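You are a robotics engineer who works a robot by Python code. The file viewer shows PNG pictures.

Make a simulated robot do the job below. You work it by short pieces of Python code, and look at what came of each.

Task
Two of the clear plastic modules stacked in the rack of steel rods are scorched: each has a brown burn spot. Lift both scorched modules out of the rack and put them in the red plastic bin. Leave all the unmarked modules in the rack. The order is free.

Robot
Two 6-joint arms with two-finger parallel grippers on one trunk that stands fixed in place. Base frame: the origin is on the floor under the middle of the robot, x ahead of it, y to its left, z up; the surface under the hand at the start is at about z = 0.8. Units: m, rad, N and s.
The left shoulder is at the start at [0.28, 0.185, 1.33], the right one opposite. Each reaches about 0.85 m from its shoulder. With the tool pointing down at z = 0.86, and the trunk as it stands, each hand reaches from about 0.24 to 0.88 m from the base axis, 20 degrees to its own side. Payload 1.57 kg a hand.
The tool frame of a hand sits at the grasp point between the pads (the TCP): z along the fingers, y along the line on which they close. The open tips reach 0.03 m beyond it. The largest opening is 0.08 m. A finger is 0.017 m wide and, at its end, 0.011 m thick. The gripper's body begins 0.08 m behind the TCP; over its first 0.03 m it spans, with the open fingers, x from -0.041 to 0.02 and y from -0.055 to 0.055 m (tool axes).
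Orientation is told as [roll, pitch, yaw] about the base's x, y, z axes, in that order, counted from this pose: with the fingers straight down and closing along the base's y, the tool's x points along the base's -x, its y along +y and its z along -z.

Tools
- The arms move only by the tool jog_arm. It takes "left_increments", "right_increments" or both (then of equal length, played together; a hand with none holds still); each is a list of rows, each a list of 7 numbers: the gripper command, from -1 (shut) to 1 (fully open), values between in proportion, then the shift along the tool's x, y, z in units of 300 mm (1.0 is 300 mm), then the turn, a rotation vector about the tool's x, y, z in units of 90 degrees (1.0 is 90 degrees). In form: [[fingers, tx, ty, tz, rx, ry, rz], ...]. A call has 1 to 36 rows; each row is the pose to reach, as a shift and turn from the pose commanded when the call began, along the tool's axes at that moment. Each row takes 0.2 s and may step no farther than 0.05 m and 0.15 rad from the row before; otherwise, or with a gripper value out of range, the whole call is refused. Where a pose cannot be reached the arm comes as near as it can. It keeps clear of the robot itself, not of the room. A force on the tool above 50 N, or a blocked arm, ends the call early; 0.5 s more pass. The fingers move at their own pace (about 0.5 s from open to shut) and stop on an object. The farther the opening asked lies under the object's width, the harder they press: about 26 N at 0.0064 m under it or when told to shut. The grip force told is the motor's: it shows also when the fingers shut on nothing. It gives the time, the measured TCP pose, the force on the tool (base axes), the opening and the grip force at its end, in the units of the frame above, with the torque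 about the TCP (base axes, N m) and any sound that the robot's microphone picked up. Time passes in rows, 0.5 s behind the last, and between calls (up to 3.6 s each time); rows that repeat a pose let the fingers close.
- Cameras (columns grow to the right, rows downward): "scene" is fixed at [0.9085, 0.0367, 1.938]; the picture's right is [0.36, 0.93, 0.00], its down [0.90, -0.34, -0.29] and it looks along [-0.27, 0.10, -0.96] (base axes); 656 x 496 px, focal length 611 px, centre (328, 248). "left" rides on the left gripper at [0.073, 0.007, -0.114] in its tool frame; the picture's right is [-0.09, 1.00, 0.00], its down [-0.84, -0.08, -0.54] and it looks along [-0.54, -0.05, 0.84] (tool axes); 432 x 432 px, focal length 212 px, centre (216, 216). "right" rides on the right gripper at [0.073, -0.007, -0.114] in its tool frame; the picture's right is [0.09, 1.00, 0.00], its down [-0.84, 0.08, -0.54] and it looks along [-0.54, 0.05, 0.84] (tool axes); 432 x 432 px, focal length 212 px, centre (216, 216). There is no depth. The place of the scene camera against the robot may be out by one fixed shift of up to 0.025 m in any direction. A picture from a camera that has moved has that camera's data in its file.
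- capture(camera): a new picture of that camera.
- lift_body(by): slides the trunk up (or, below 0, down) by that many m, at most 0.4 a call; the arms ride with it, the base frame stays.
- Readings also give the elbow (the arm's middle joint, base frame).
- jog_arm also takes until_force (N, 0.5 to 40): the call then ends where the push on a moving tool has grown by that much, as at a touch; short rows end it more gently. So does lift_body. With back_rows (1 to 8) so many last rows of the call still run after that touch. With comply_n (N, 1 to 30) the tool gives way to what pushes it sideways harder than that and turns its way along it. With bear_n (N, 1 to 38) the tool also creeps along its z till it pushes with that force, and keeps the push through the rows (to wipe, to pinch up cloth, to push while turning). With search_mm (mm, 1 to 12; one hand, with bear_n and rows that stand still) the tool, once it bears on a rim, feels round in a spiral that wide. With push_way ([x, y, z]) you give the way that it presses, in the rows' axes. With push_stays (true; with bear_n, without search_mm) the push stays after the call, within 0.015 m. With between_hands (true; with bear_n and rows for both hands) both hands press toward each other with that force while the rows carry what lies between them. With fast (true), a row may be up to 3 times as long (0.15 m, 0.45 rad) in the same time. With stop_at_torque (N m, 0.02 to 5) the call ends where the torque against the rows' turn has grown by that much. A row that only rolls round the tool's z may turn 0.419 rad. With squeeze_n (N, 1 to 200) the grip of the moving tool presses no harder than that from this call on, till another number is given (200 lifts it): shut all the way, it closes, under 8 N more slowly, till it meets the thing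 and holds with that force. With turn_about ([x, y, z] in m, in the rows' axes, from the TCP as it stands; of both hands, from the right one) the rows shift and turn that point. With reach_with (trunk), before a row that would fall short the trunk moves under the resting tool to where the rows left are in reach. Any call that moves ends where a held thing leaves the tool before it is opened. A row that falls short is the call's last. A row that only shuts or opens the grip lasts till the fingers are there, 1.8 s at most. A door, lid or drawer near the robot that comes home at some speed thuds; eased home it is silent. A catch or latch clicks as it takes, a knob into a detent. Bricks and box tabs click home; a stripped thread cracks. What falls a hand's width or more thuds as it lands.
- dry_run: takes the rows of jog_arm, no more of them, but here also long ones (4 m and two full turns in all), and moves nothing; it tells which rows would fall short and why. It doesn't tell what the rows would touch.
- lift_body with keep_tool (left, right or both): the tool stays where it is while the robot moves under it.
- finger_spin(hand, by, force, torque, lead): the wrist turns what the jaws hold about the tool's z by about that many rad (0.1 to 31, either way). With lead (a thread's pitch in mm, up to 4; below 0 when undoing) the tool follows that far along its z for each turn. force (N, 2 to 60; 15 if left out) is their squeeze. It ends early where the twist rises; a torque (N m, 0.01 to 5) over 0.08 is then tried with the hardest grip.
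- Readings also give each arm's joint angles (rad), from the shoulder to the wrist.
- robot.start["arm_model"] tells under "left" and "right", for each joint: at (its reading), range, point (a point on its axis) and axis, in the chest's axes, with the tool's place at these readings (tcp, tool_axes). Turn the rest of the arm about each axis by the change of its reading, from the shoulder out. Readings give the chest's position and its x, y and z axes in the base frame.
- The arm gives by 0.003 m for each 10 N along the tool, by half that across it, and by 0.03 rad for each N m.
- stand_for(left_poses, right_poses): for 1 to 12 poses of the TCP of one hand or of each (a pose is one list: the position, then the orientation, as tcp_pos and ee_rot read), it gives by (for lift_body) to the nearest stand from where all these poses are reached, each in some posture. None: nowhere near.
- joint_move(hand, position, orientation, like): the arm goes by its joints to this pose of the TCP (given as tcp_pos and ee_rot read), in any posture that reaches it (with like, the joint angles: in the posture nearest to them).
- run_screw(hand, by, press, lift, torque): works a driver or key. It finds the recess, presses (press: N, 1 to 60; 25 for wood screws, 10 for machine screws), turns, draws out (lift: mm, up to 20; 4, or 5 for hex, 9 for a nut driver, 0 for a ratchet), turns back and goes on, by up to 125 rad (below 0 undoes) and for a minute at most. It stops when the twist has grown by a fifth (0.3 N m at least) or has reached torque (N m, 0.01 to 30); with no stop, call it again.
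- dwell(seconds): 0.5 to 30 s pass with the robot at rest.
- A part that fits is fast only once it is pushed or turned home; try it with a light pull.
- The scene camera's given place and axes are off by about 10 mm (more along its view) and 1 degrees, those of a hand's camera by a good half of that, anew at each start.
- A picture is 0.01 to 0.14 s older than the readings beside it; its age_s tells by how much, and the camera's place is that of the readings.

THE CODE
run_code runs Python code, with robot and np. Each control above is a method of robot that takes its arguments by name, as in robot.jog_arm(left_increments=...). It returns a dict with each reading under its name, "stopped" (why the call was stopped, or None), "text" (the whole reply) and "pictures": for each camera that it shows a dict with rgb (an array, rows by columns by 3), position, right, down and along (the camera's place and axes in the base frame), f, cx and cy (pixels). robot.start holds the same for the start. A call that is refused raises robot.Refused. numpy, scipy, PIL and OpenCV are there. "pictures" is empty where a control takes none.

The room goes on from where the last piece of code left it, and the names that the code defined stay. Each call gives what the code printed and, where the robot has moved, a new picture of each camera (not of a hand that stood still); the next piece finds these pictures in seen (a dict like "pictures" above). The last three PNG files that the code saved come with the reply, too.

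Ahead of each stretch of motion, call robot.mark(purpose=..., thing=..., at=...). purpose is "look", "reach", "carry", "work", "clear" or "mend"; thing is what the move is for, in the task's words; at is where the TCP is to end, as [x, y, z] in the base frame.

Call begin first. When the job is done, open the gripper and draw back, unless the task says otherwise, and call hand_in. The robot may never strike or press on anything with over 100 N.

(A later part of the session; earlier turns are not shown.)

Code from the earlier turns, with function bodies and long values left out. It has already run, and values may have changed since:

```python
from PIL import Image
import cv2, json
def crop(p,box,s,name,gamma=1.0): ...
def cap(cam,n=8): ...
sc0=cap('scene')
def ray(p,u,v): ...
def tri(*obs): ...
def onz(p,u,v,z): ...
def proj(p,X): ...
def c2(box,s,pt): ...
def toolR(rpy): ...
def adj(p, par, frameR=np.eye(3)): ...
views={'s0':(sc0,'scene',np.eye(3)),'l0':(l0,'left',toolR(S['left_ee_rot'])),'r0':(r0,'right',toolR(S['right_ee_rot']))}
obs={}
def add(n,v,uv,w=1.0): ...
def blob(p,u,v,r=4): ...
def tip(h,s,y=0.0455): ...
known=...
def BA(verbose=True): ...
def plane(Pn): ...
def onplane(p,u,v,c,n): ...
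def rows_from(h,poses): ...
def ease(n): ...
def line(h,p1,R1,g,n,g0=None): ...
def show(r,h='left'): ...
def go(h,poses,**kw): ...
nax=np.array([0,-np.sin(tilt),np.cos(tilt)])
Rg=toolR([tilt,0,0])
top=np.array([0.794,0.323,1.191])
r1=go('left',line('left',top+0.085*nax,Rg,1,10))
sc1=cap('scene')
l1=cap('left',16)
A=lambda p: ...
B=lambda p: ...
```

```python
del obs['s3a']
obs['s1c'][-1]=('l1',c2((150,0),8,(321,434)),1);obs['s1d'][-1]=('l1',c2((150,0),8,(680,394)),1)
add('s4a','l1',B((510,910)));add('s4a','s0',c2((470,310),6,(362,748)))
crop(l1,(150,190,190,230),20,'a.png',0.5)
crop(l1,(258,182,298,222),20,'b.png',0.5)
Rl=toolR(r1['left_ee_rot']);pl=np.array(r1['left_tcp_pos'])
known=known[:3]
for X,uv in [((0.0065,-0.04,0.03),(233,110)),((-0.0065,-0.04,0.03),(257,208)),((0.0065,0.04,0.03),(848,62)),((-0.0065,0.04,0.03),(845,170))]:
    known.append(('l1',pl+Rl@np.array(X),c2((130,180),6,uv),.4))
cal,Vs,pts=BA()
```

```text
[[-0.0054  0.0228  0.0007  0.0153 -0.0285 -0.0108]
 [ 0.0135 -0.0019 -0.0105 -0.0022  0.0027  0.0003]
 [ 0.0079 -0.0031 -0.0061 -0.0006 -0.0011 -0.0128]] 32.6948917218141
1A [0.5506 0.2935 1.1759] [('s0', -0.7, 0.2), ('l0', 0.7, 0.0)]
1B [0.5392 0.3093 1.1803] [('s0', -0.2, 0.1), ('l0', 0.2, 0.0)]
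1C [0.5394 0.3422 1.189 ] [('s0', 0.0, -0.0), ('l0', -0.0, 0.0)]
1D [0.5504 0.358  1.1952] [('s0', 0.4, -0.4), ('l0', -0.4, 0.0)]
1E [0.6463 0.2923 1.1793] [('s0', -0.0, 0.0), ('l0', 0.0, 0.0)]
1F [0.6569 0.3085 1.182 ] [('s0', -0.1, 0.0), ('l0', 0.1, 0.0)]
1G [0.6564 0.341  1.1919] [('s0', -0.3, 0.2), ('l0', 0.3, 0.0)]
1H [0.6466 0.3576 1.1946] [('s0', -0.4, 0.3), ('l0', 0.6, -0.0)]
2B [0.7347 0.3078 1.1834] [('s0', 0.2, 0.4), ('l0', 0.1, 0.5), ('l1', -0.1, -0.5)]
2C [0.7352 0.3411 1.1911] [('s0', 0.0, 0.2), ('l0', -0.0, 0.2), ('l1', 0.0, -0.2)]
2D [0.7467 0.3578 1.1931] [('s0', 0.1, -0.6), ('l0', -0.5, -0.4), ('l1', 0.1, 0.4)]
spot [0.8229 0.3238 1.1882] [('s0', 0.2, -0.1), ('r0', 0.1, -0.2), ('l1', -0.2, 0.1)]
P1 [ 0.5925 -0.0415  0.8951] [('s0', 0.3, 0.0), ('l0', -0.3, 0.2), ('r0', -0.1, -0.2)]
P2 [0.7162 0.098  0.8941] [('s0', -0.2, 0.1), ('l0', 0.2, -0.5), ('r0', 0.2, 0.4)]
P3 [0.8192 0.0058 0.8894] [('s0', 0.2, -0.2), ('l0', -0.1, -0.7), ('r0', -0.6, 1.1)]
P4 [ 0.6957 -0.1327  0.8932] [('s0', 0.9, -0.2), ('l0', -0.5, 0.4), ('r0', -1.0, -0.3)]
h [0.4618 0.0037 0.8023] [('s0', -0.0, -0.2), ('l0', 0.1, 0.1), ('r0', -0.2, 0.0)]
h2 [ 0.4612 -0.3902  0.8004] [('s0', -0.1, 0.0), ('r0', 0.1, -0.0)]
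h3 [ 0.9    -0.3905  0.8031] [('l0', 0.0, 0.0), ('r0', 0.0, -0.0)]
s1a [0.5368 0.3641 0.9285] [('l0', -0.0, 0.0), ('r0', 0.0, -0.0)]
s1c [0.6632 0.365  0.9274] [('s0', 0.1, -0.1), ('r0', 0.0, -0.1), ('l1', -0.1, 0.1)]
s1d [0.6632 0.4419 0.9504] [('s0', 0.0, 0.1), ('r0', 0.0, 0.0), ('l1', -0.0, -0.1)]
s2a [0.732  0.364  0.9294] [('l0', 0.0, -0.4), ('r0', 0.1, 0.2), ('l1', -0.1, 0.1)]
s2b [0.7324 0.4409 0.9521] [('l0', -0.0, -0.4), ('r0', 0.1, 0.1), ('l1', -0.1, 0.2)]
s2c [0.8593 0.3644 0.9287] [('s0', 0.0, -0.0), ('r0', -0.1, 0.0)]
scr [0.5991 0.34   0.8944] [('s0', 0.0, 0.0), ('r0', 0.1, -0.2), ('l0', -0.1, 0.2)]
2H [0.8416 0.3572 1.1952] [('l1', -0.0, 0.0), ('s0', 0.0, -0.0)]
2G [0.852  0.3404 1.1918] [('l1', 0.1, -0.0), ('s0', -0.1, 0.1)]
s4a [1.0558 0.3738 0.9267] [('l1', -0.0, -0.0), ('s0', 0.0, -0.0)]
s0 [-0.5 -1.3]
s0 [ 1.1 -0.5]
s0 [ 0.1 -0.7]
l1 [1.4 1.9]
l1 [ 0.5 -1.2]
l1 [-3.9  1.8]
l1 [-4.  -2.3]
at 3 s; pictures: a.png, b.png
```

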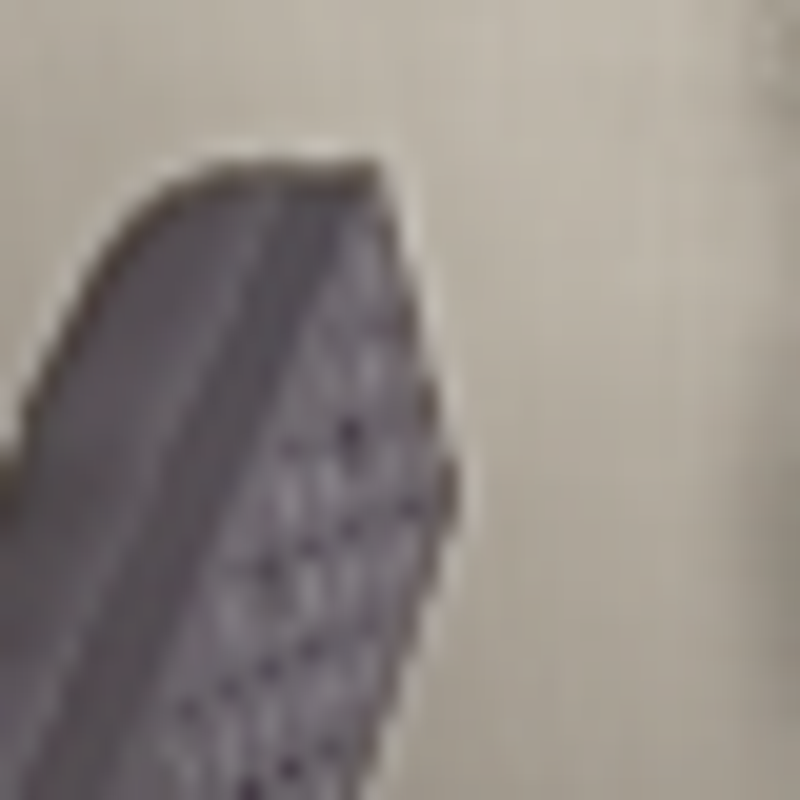

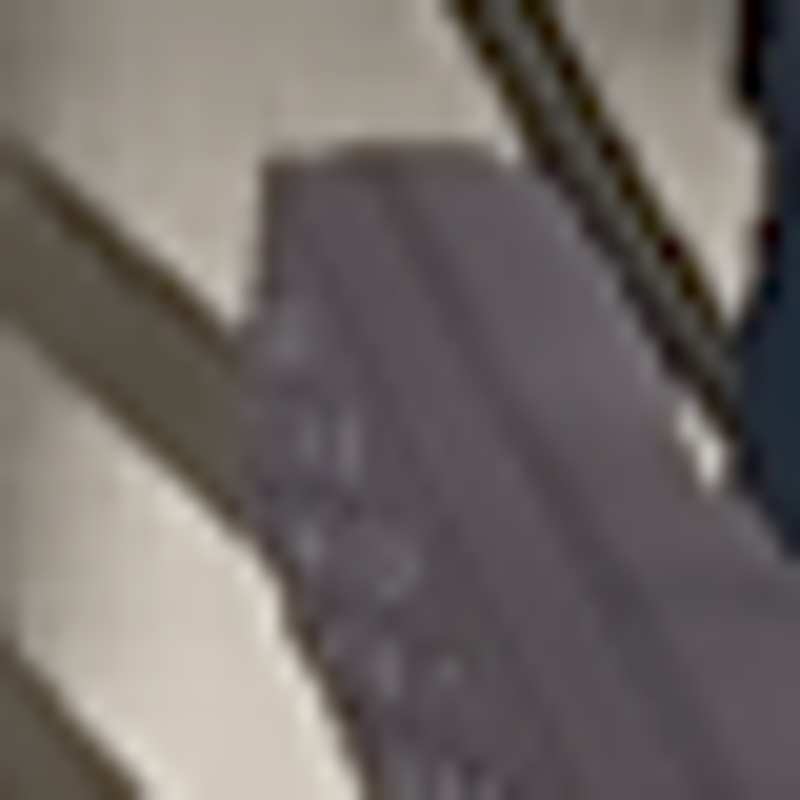

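```python
cb,nb=plane([pts[k] for k in('s1a','s1c','s1d','s2a','s2b','s2c','s4a')]);print(nb,np.degrees(np.arctan2(-nb[1],nb[2])))
tilt=np.radians(16.7);nax=np.array([0,-np.sin(tilt),np.cos(tilt)]);vy=np.array([0,np.cos(tilt),np.sin(tilt)]);ex=np.array([1.,0,0])
F=np.c_[ex,vy,nax];O=np.array([0.7937,0.3243,1.1875])
rk=lambda X:(F.T@(np.array(X)-O)*1000).round(1)
for k in pts:
    if k[0] in '12s': print(k,rk(pts[k]))
zs=rk(pts['spot'])[2]/1000
for n,uv in dict(nl=A((148,465)),nr=A((820,390)),fl=B((270,830)),fr=B((830,715))).items():
    print(n,[rk(onplane(Vs['l1'],*uv,O+nax*z,nax)) for z in(0,0.005,0.01)])
def rect(p,z,name=None,s=7,xr=(-75,75),yr=(-50,50),gamma=.8):
    xs=np.arange(xr[0],xr[1],1/s)/1000;ys=np.arange(yr[0],yr[1],1/s)/1000
    Y,X=np.meshgrid(ys,xs);Pw=O+X[...,None]*ex+Y[...,None]*vy+z*nax
    d=Pw-p['position'];zz=d@p['along']
    u=p['cx']+p['f']*(d@p['right'])/zz-.5;v=p['cy']+p['f']*(d@p['down'])/zz-.5
    im=cv2.remap(((p['rgb']/255.)**gamma*255).astype(np.uint8),u.astype(np.float32),v.astype(np.float32),cv2.INTER_CUBIC)
    for t in range(int(np.ceil(yr[0]/10))*10,yr[1],10):
        c=int((t-yr[0])*s);cv2.line(im,(c,0),(c,12),(0,255,0),1);cv2.putText(im,str(t),(c-8,26),0,.4,(0,255,0),1)
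    for t in range(int(np.ceil(xr[0]/10))*10,xr[1],10):
        c=int((t-xr[0])*s);cv2.line(im,(0,c),(12,c),(0,255,0),1);cv2.putText(im,str(t),(14,c+4),0,.4,(0,255,0),1)
    if name: Image.fromarray(im).save(name)
    return im
Image.fromarray(np.hstack([rect(Vs['l1'],zs),rect(Vs['s0'],zs)])).save('a.png')
rect(Vs['r0'],zs,'b.png')
```

```text
[ 0.00700357 -0.28623711  0.95813322] 16.633230851241688
1A [-243.1  -32.8   -2.3]
1B [-254.5  -16.4   -2.6]
1C [-254.3   17.6   -3.7]
1D [-243.3   34.5   -2.3]
1E [-147.4  -33.     1.3]
1F [-136.8  -16.7   -0.7]
1G [-137.3   17.3   -0.6]
1H [-147.1   33.9   -2.7]
2B [-59.  -16.9   0.8]
2C [-58.5  17.1  -1.4]
2D [-47.   33.7  -4.3]
spot [29.2 -0.3  0.8]
s1a [-256.9  -36.3 -259.5]
s1c [-130.5  -35.8 -260.8]
s1d [-130.5   44.5 -260.9]
s2a [ -61.7  -36.2 -258.6]
s2b [ -61.3   44.  -259. ]
s2c [  65.6  -36.  -259.4]
scr [-194.6  -69.2 -285.3]
2H [47.9 33.7 -2. ]
2G [58.3 16.6 -0.5]
s4a [ 262.1  -27.6 -264. ]
nl [array([-51.9, -33.9,  -0. ]), array([-52.7, -33.1,   5. ]), array([-53.5, -32.2,  10. ])]
nr [array([-52.4,  19. ,  -0.1]), array([-53.2,  18.6,   5. ]), array([-54. ,  18.2,  10. ])]
fl [array([ 57.8, -32. ,  -0. ]), array([ 54.4, -31.1,   5. ]), array([ 51. , -30.2,  10. ])]
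fr [array([50. , 20.9, -0. ]), array([46.8, 20.5,  5. ]), array([43.6, 20. , 10. ])]
at 3 s; pictures: a.png, b.png
```

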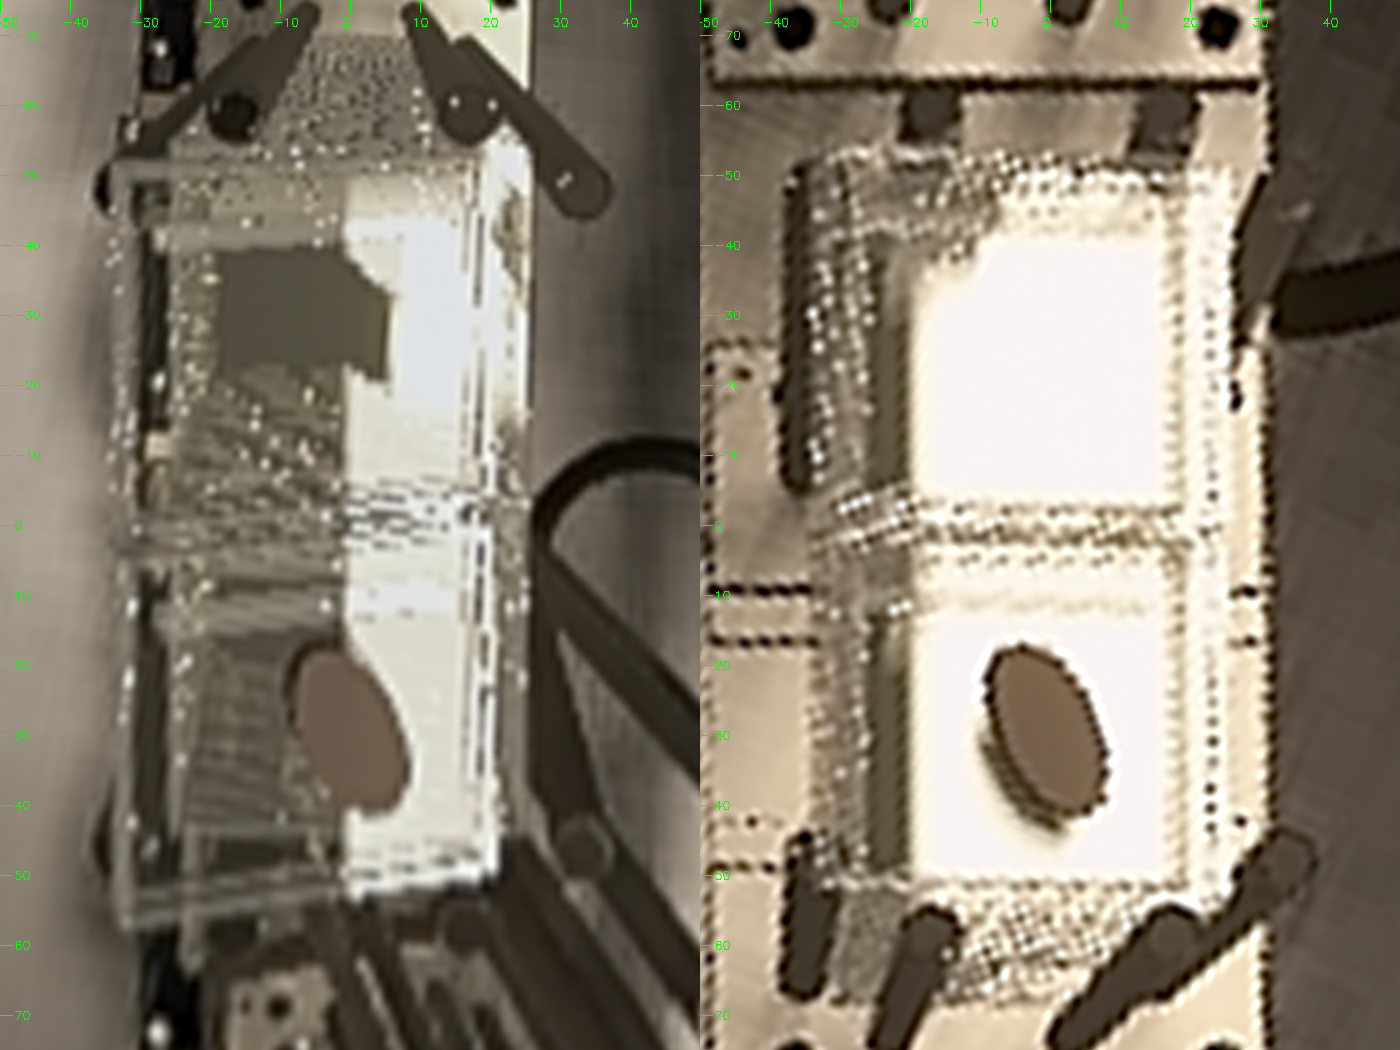

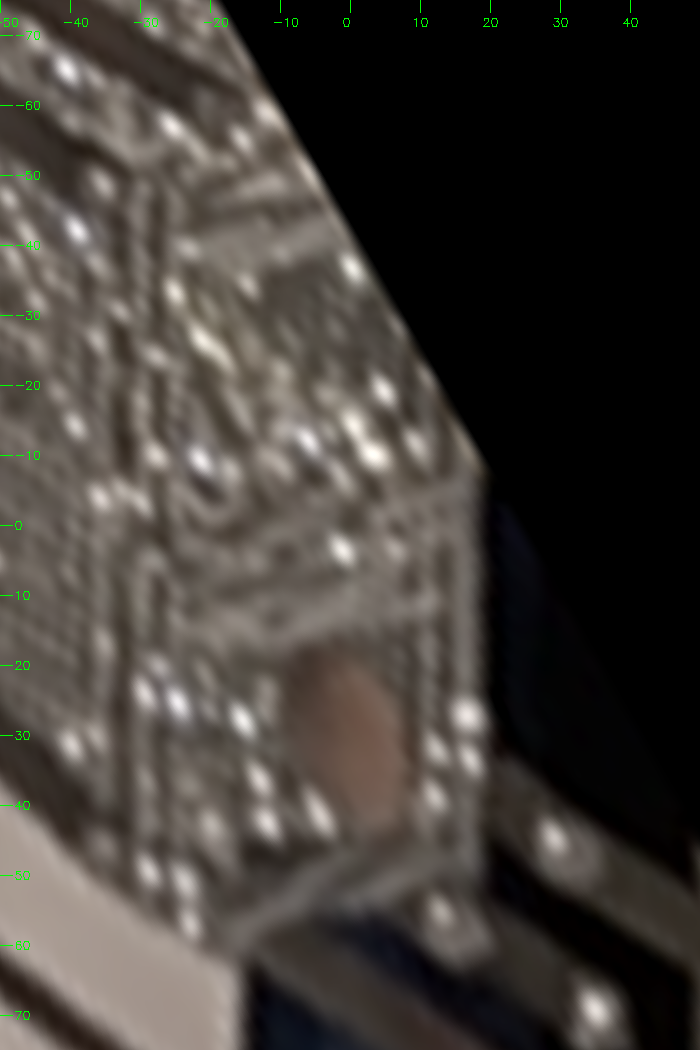

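```python
def rp(v,x,y,z=None): 
    z=zs if z is None else z
    return (Vs[v],*proj(Vs[v],O+ex*x/1000+vy*y/1000+nax*z))
for n,o in dict(fl=[(Vs['l1'],*B((270,830))),rp('s0',51.5,-33),rp('r0',60,-18)],
                fr=[(Vs['l1'],*B((830,715))),rp('r0',50,19.5)],
                nl=[(Vs['l1'],*A((148,465))),rp('s0',-52,-34),rp('r0',-49,-26)]).items():
    X,e=tri(*o);print(n,X,rk(X),e)
r0b=cap('right',30)
crop(r0b,(382,225,432,290),18,'a.png',0.8)
crop(sc1,(440,235,540,335),11,'c.png',0.8)
```

```text
fl [0.8442 0.2914 1.1915] [ 50.5 -30.4  13.3] [0.0015, 0.0034, 0.0025]
fr [0.8447 0.3447 1.1925] [51.  21.  -1.1] [0.0003, 0.0003]
nl [0.7415 0.2907 1.1856] [-52.2 -32.7   7.8] [0.0009, 0.0021, 0.0015]
at 3 s; pictures: a.png, c.png
```

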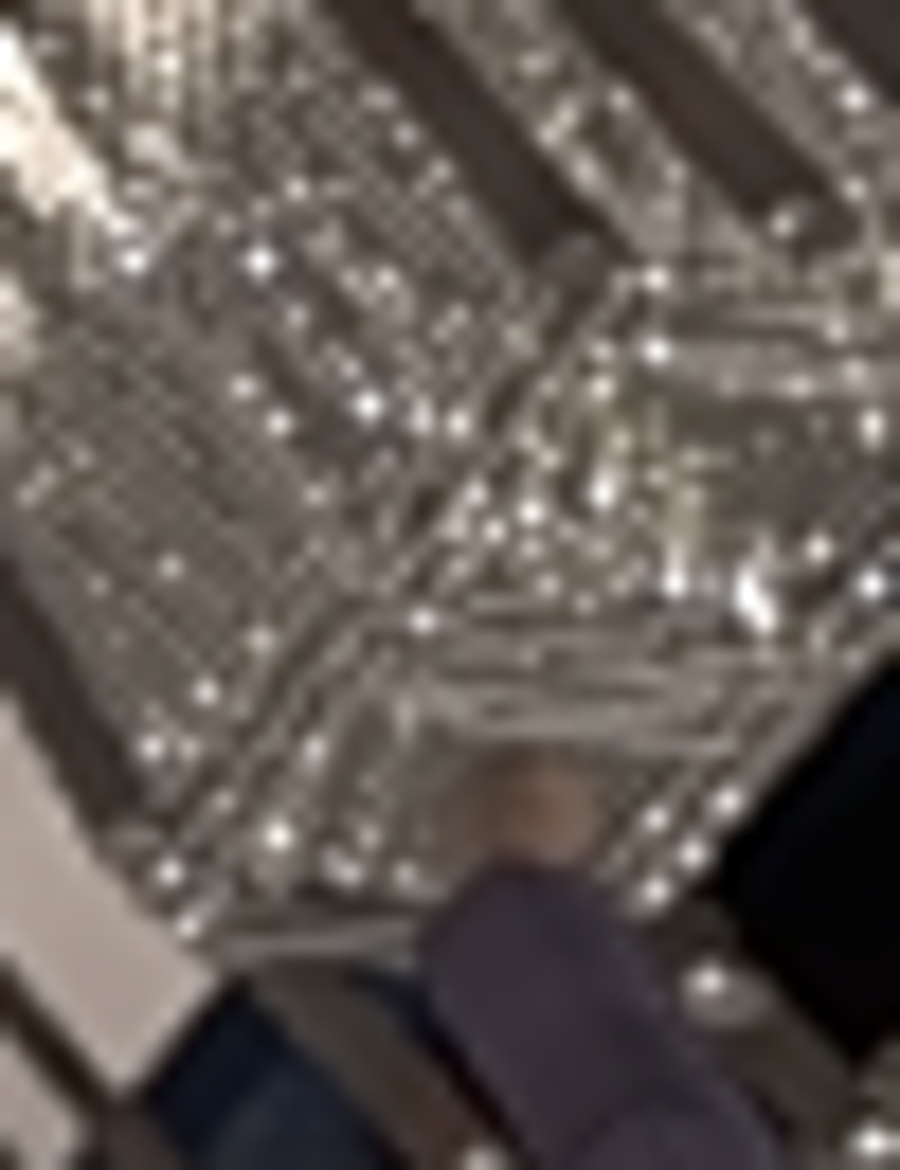

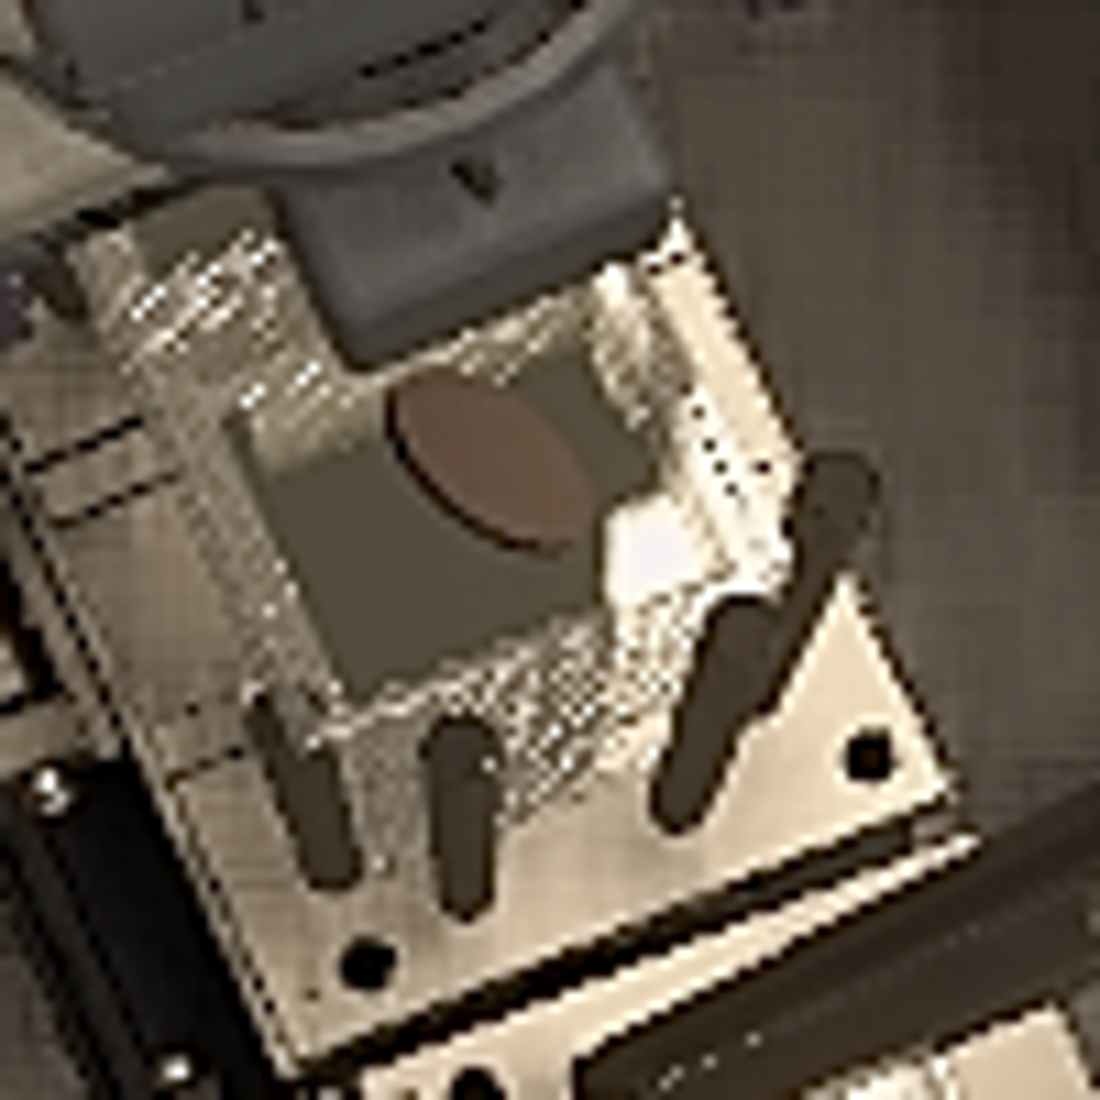

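```python
Rg=toolR([tilt,0,0])
W=lambda x,y,z:O+(ex*x+vy*y+nax*z)/1000
print(rk(r1['left_tcp_pos']),rk(Vs['l1']['position']),rk(Vs['s0']['position']),rk(Vs['r0']['position']))
robot.mark(purpose='reach',thing='top scorched module',at=W(0,-5,26).round(3).tolist())
r2=go('left',line('left',W(0,-5,45),Rg,1,5))
l2=cap('left',16);sc2=cap('scene');rr2=cap('right',16)
crop(l2,(160,100,280,190),10,'a.png',0.8)
crop(l2,(166,180,286,270),10,'b.png',0.8)
crop(rr2,(382,225,432,290),18,'c.png',0.8)
```

```text
[-0.3 -1.1 87.8] [-86.6   3.5 213.2] [109.4 -37.8 795.6] [-280.1 -353.4  447.6]
clock: 4.0
left_tcp_pos: [0.7916, 0.3071, 1.2291]
left_ee_rot: [0.298, 0.004, 0.0]
left_ft_force: [0.3, -0.1, 0.4]
left_moment: [-0.02, 0.01, -0.03]
left_width: 0.08
left_finger_force: 0.1
left_joint angles: [0.108, 0.719, 0.0, 1.354, -0.34, 1.065, 0.058]
left_elbow: [0.52, 0.2114, 1.5538]
right_tcp_pos: [0.5937, -0.1332, 1.3941]
right_ee_rot: [-0.001, 0.0, 0.001]
right_ft_force: [-0.1, -0.8, 0.6]
right_moment: [-0.02, 0.0, -0.01]
right_width: 0.0797
right_finger_force: 0.0
right_joint angles: [-0.166, -0.023, 0.0, 1.854, 0.0, 1.311, 0.166]
right_elbow: [0.3066, -0.1822, 1.6601]
left joints allow a turn about the tool's z of: [2.967, -2.967]
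trunk travel left (down, up): [-0.925, 0.065]
chest position: [0.2794, 0.0004, 1.3307]
chest axes: [[1.0, 0.0, -0.0001], [0.0, 1.0, 0.0], [0.0001, 0.0, 1.0]]
at 4 s; pictures: scene, left, a.png, b.png, c.png
```

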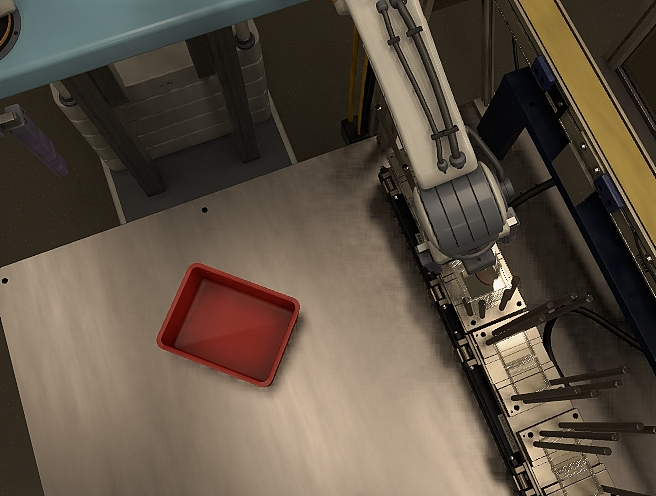

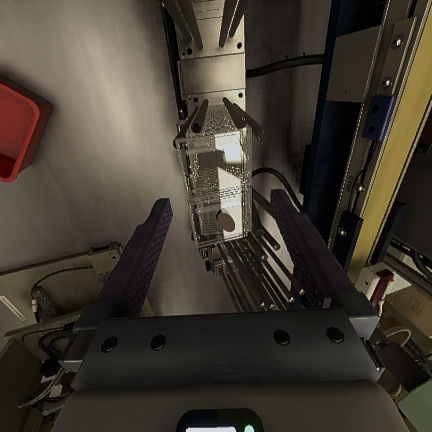

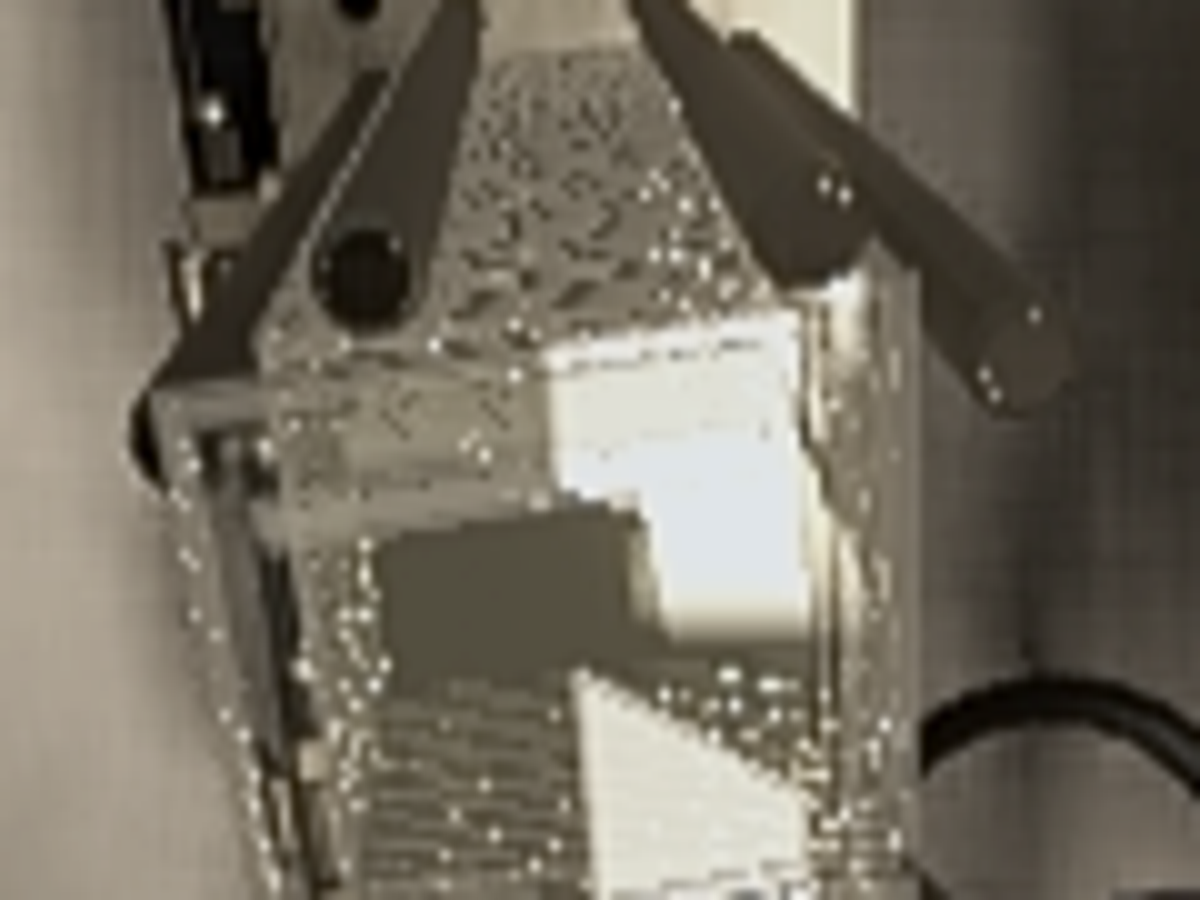

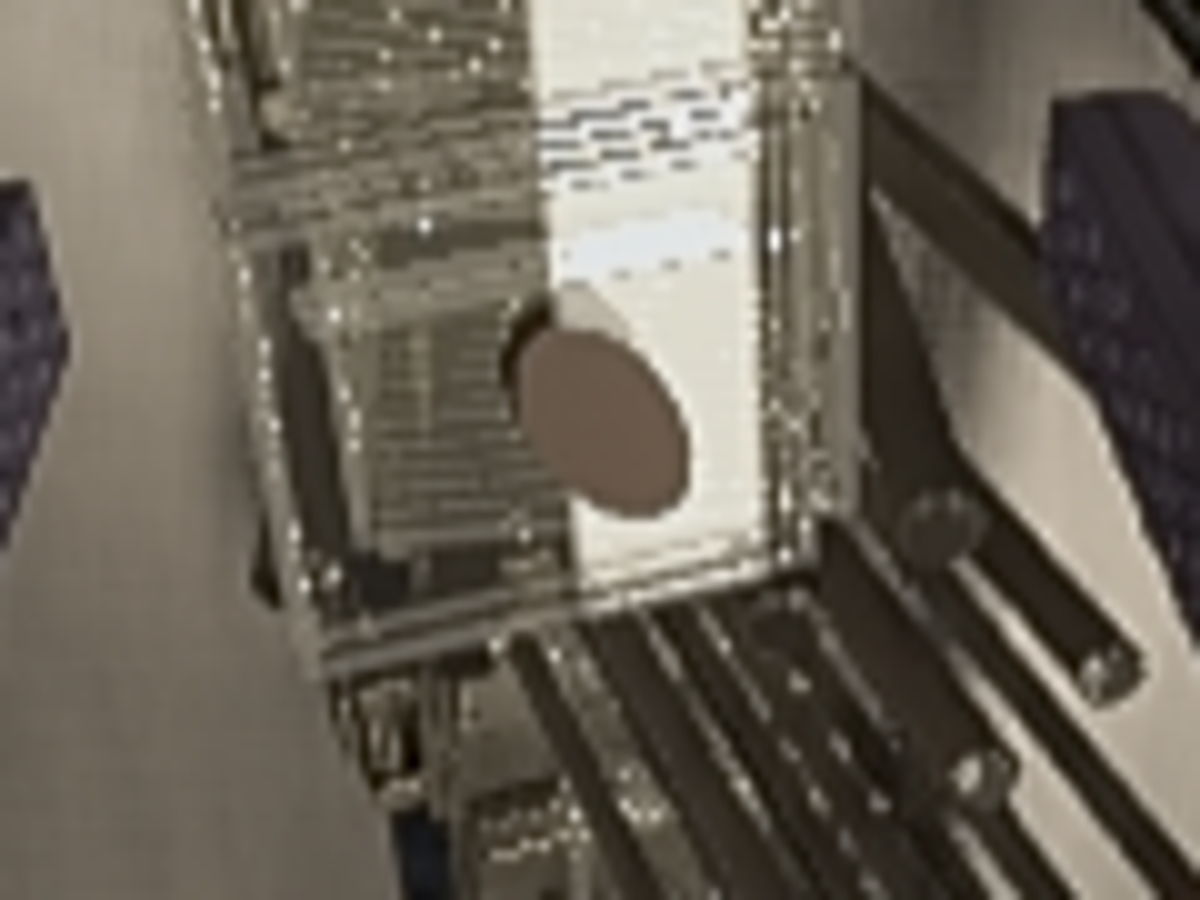

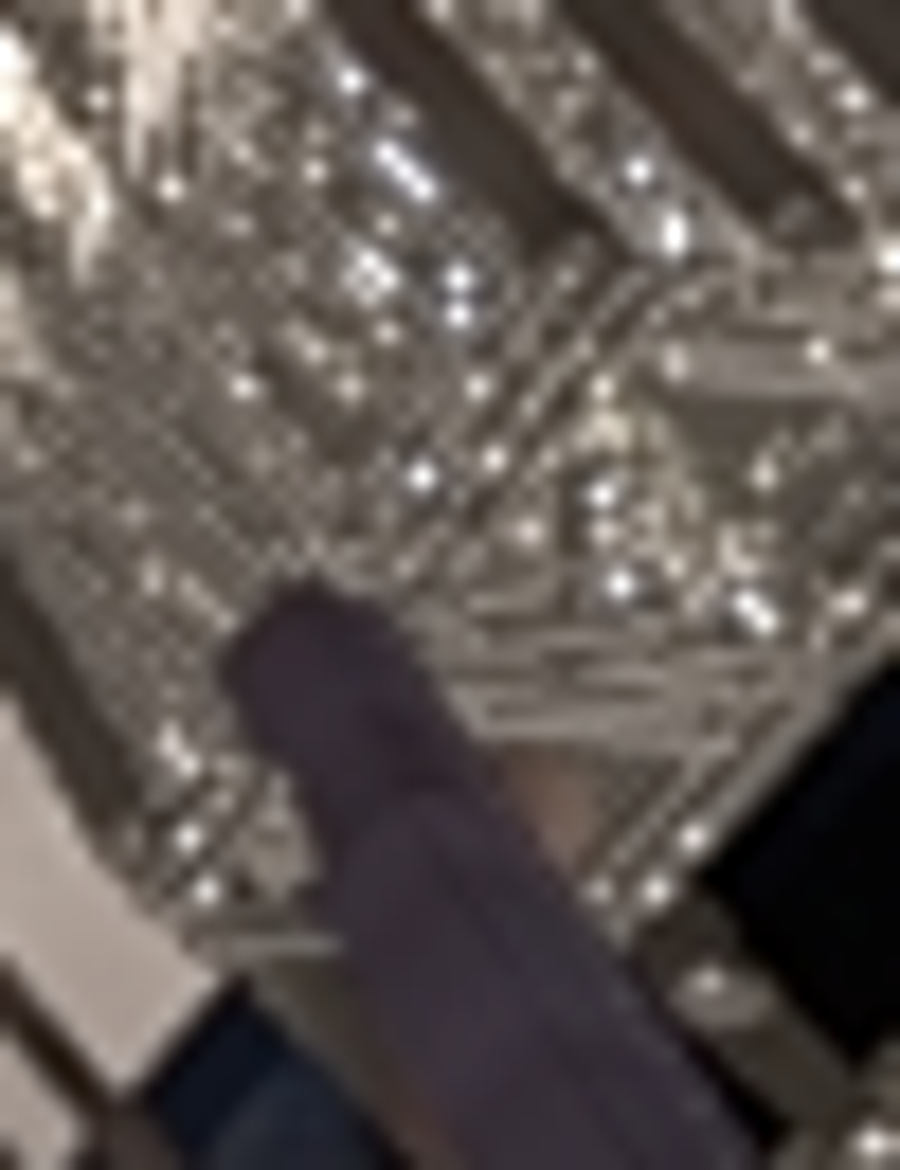

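```python
views['l2']=(l2,'left',toolR(r2['left_ee_rot']))
A2=lambda p:c2((160,100),10,p); B2=lambda p:c2((166,180),10,p)
add('s2a','l2',blob(l2,195,100,3));add('s2b','l2',blob(l2,240,95,3))
add('s1c','l2',blob(l2,190,51,3));add('s1d','l2',blob(l2,239,45,3))
add('2B','l2',A2((363,278)));add('2D','l2',A2((1022,365)));add('2H','l2',B2((942,528)));add('spot','l2',B2((603,422)))
cal,Vs,pts=BA()
def st(p,box,s,lo,hi):
    a=p['rgb'][box[1]:box[3],box[0]:box[2]].astype(np.float32)
    a=np.clip((a-lo)/(hi-lo),0,1)*255
    return cv2.resize(a,None,fx=s,fy=s,interpolation=cv2.INTER_CUBIC).clip(0,255).astype(np.uint8)
Image.fromarray(np.vstack([np.hstack([st(l1,(205,184,237,216),16,170,240),st(l1,(205,184,237,216),16,0,130)]),np.hstack([st(l2,(209,204,241,236),16,170,240),st(l2,(209,204,241,236),16,0,130)])])).save('a.png')
Image.fromarray(np.hstack([st(sc0,(468,261,500,293),16,0,255),st(sc1,(468,261,500,293),16,0,130)])).save('b.png')
```

```text
[[-0.0006  0.0265  0.0007  0.0103 -0.0222 -0.0086]
 [ 0.0136 -0.001  -0.0115  0.0026  0.007  -0.0002]
 [ 0.0087 -0.0047 -0.0085  0.0017  0.0017 -0.0137]] 38.22394594623461
1A [0.5491 0.2933 1.1751] [('s0', -0.7, 0.2), ('l0', 0.7, 0.0)]
1B [0.5377 0.3091 1.1796] [('s0', -0.2, 0.1), ('l0', 0.2, 0.0)]
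1C [0.538  0.3421 1.1883] [('s0', 0.1, -0.1), ('l0', -0.1, 0.0)]
1D [0.5491 0.358  1.1944] [('s0', 0.5, -0.5), ('l0', -0.5, 0.0)]
1E [0.6452 0.2921 1.1783] [('s0', -0.0, 0.0), ('l0', 0.1, 0.0)]
1F [0.6558 0.3084 1.1809] [('s0', -0.1, 0.0), ('l0', 0.1, 0.0)]
1G [0.6554 0.341  1.1908] [('s0', -0.3, 0.2), ('l0', 0.3, 0.0)]
1H [0.6455 0.3576 1.1935] [('s0', -0.4, 0.3), ('l0', 0.6, -0.0)]
2B [0.7338 0.3075 1.1821] [('s0', -0.0, 0.4), ('l0', 0.0, 0.5), ('l1', -0.5, -0.7), ('l2', 0.4, 0.1)]
2C [0.7345 0.3412 1.1898] [('s0', 0.2, 0.2), ('l0', 0.1, 0.3), ('l1', -0.1, -0.3)]
2D [0.746  0.358  1.1916] [('s0', 0.3, -0.5), ('l0', -0.4, -0.4), ('l1', -0.3, 0.2), ('l2', 0.2, 0.0)]
spot [0.8224 0.3236 1.1873] [('s0', 0.2, -0.0), ('r0', 0.0, -0.1), ('l1', -0.5, -0.2), ('l2', 0.2, 0.2)]
P1 [ 0.5902 -0.044   0.8952] [('s0', 0.2, 0.0), ('l0', -0.2, 0.1), ('r0', 0.0, -0.2)]
P2 [0.714  0.0961 0.8935] [('s0', -0.3, 0.2), ('l0', 0.3, -0.5), ('r0', 0.3, 0.4)]
P3 [0.8173 0.0039 0.8889] [('s0', 0.1, -0.1), ('l0', 0.1, -0.7), ('r0', -0.4, 1.0)]
P4 [ 0.6938 -0.1353  0.8934] [('s0', 0.7, -0.2), ('l0', -0.4, 0.4), ('r0', -0.9, -0.3)]
h [4.588e-01 7.000e-04 8.032e-01] [('s0', -0.0, -0.2), ('l0', 0.1, 0.1), ('r0', -0.2, -0.0)]
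h2 [ 0.4587 -0.3941  0.8028] [('s0', -0.0, 0.0), ('r0', 0.0, -0.0)]
h3 [ 0.8979 -0.3937  0.8043] [('l0', 0.0, 0.0), ('r0', 0.0, -0.0)]
s1a [0.5341 0.3624 0.9282] [('l0', 0.0, -0.0), ('r0', -0.0, 0.0)]
s1c [0.6607 0.363  0.9271] [('s0', -0.0, -0.1), ('r0', 0.0, -0.1), ('l1', -0.4, -0.2), ('l2', 0.4, 0.3)]
s1d [0.6605 0.4402 0.9497] [('s0', -0.0, 0.1), ('r0', 0.0, -0.0), ('l1', -0.3, -0.4), ('l2', 0.3, 0.3)]
s2a [0.7297 0.3625 0.9284] [('l0', 0.1, -0.3), ('r0', 0.1, 0.1), ('l1', -0.2, -0.1), ('l2', 0.1, 0.2)]
s2b [0.7299 0.4392 0.9515] [('l0', 0.0, -0.3), ('r0', 0.1, 0.1), ('l1', -0.4, -0.1), ('l2', 0.2, 0.3)]
s2c [0.8571 0.3629 0.9277] [('s0', 0.0, -0.0), ('r0', -0.0, 0.0)]
scr [0.5964 0.3381 0.8941] [('s0', 0.0, 0.0), ('r0', 0.1, -0.2), ('l0', -0.1, 0.1)]
2H [0.8411 0.3572 1.194 ] [('l1', -0.4, -0.4), ('s0', 0.0, 0.1), ('l2', 0.3, 0.2)]
2G [0.8515 0.3402 1.1915] [('l1', -0.0, 0.0), ('s0', 0.0, -0.0)]
s4a [1.0531 0.3721 0.9269] [('l1', -0.1, -0.0), ('s0', 0.1, -0.0)]
s0 [ 0.  -1.4]
s0 [ 0.8 -0.6]
s0 [-0.4 -0.7]
l1 [1.5 2. ]
l1 [ 0.6 -1.1]
l1 [-4.3  2.3]
l1 [-4.4 -1.9]
at 4 s; pictures: a.png, b.png
```

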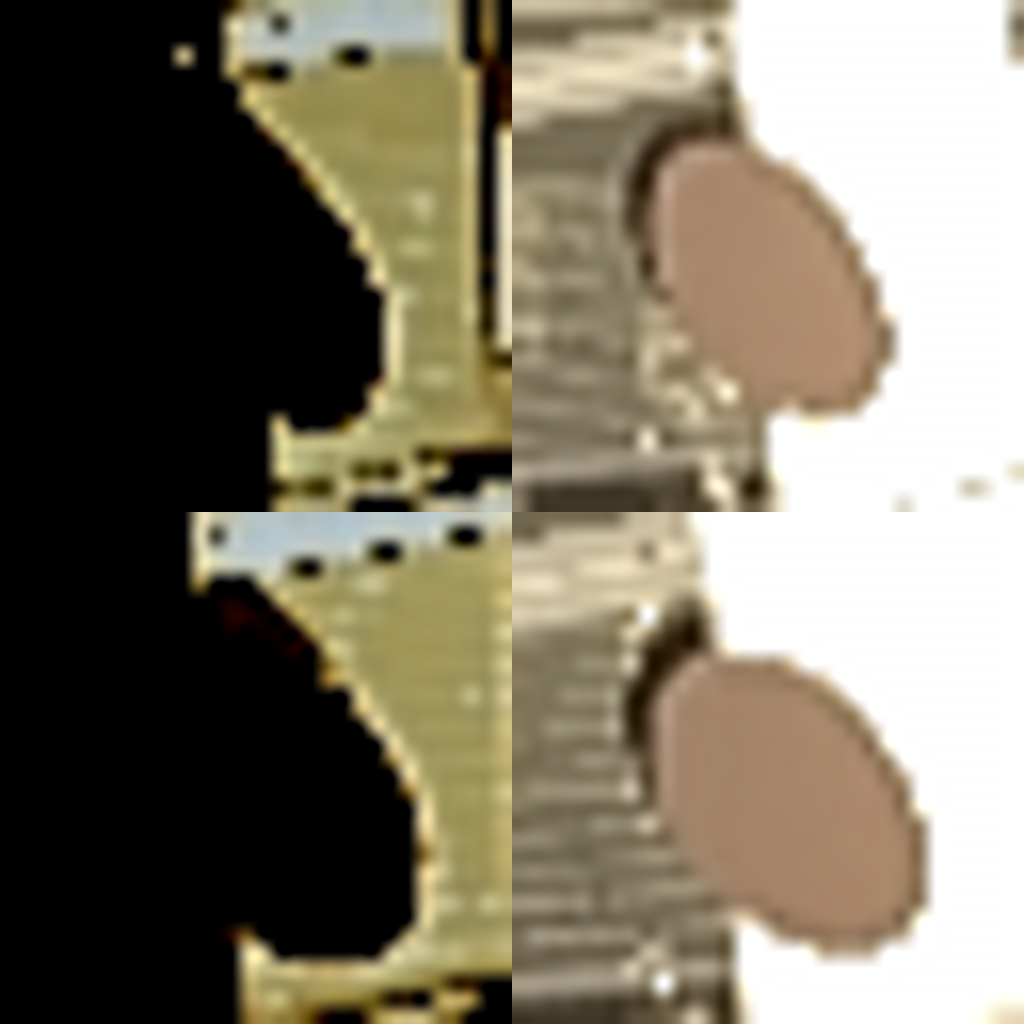

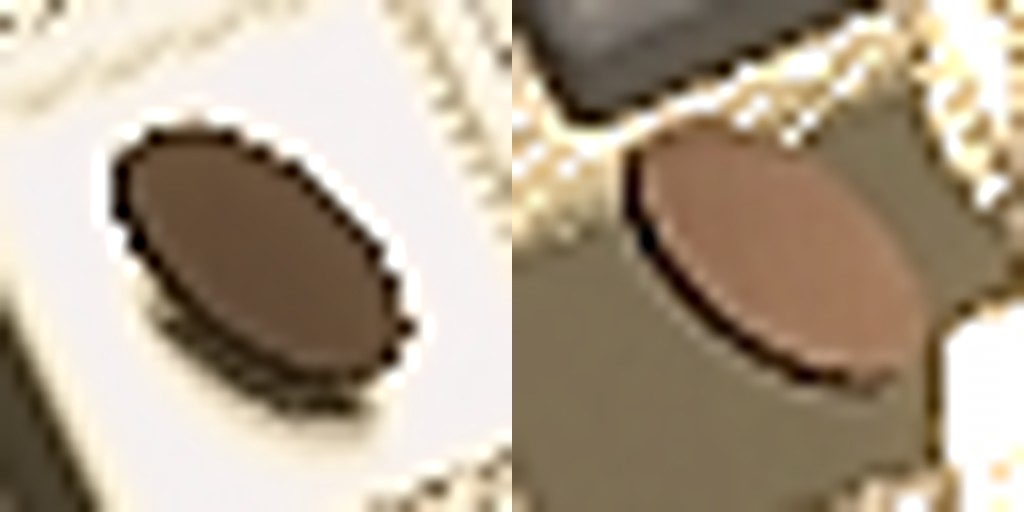

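```python
O=np.array([0.7928,0.3243,1.1865])
for k in pts:
    if k[0] in '2' or k=='spot': print(k,rk(pts[k]))
for n,o in dict(fl=[(Vs['l1'],*B((268,832))),(Vs['l2'],*B2((324,682))),(Vs['s0'],*c2((440,235),11,(310,748)))],
                fr=[(Vs['l1'],*B((830,715))),(Vs['l2'],*B2((815,567)))],
                nl=[(Vs['l1'],*A((148,465))),(Vs['l2'],*A2((155,392)))]).items():
    X,e=tri(*o);print(n,X,rk(X),e)
def atx(v,uv,x): return rk(onplane(Vs[v],*uv,O+ex*x/1000,ex))
for n,uv in dict(fl=(324,682),fl2=(330,640),fr=(815,567),stack_fl=(378,552),stack_fr=(858,515)).items(): print(n,atx('l2',B2(uv),52))
def st2(p,box,s,lo,hi):
    a=p['rgb'][box[1]:box[3],box[0]:box[2]].astype(np.float32)
    a=np.clip((a-lo)/(hi-lo),0,1)*255
    return cv2.resize(a,None,fx=s,fy=s,interpolation=cv2.INTER_LANCZOS4).clip(0,255).astype(np.uint8)
Image.fromarray(st2(l2,(186,215,262,255),18,10,150)).save('a.png')
Image.fromarray(st2(l2,(168,120,218,210),13,10,160)).save('b.png')
Image.fromarray(st2(l2,(225,118,262,240),10,20,220)).save('c.png')
```

```text
2B [-59.  -17.3   0.6]
2C [-58.3  17.2  -1.7]
2D [-46.8  33.7  -4.8]
spot [29.6 -0.4  1. ]
2H [48.3 33.6 -2.3]
2G [58.7 16.7  0.2]
fl [0.8457 0.2917 1.1861] [ 52.9 -31.3   9. ] [0.0007, 0.0005, 0.0012]
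fr [0.8485 0.3468 1.1856] [55.7 21.3 -7.3] [0.0005, 0.0005]
nl [0.7414 0.2914 1.1741] [-51.4 -35.1  -2.4] [0.0006, 0.0006]
fl [ 52.  -30.6  10.1]
fl2 [ 52.  -30.4   3.6]
fr [52.  20.2 -2.5]
stack_fl [ 52.  -26.1 -10.8]
stack_fr [ 52.   26.  -10.9]
at 4 s; pictures: a.png, b.png, c.png
```

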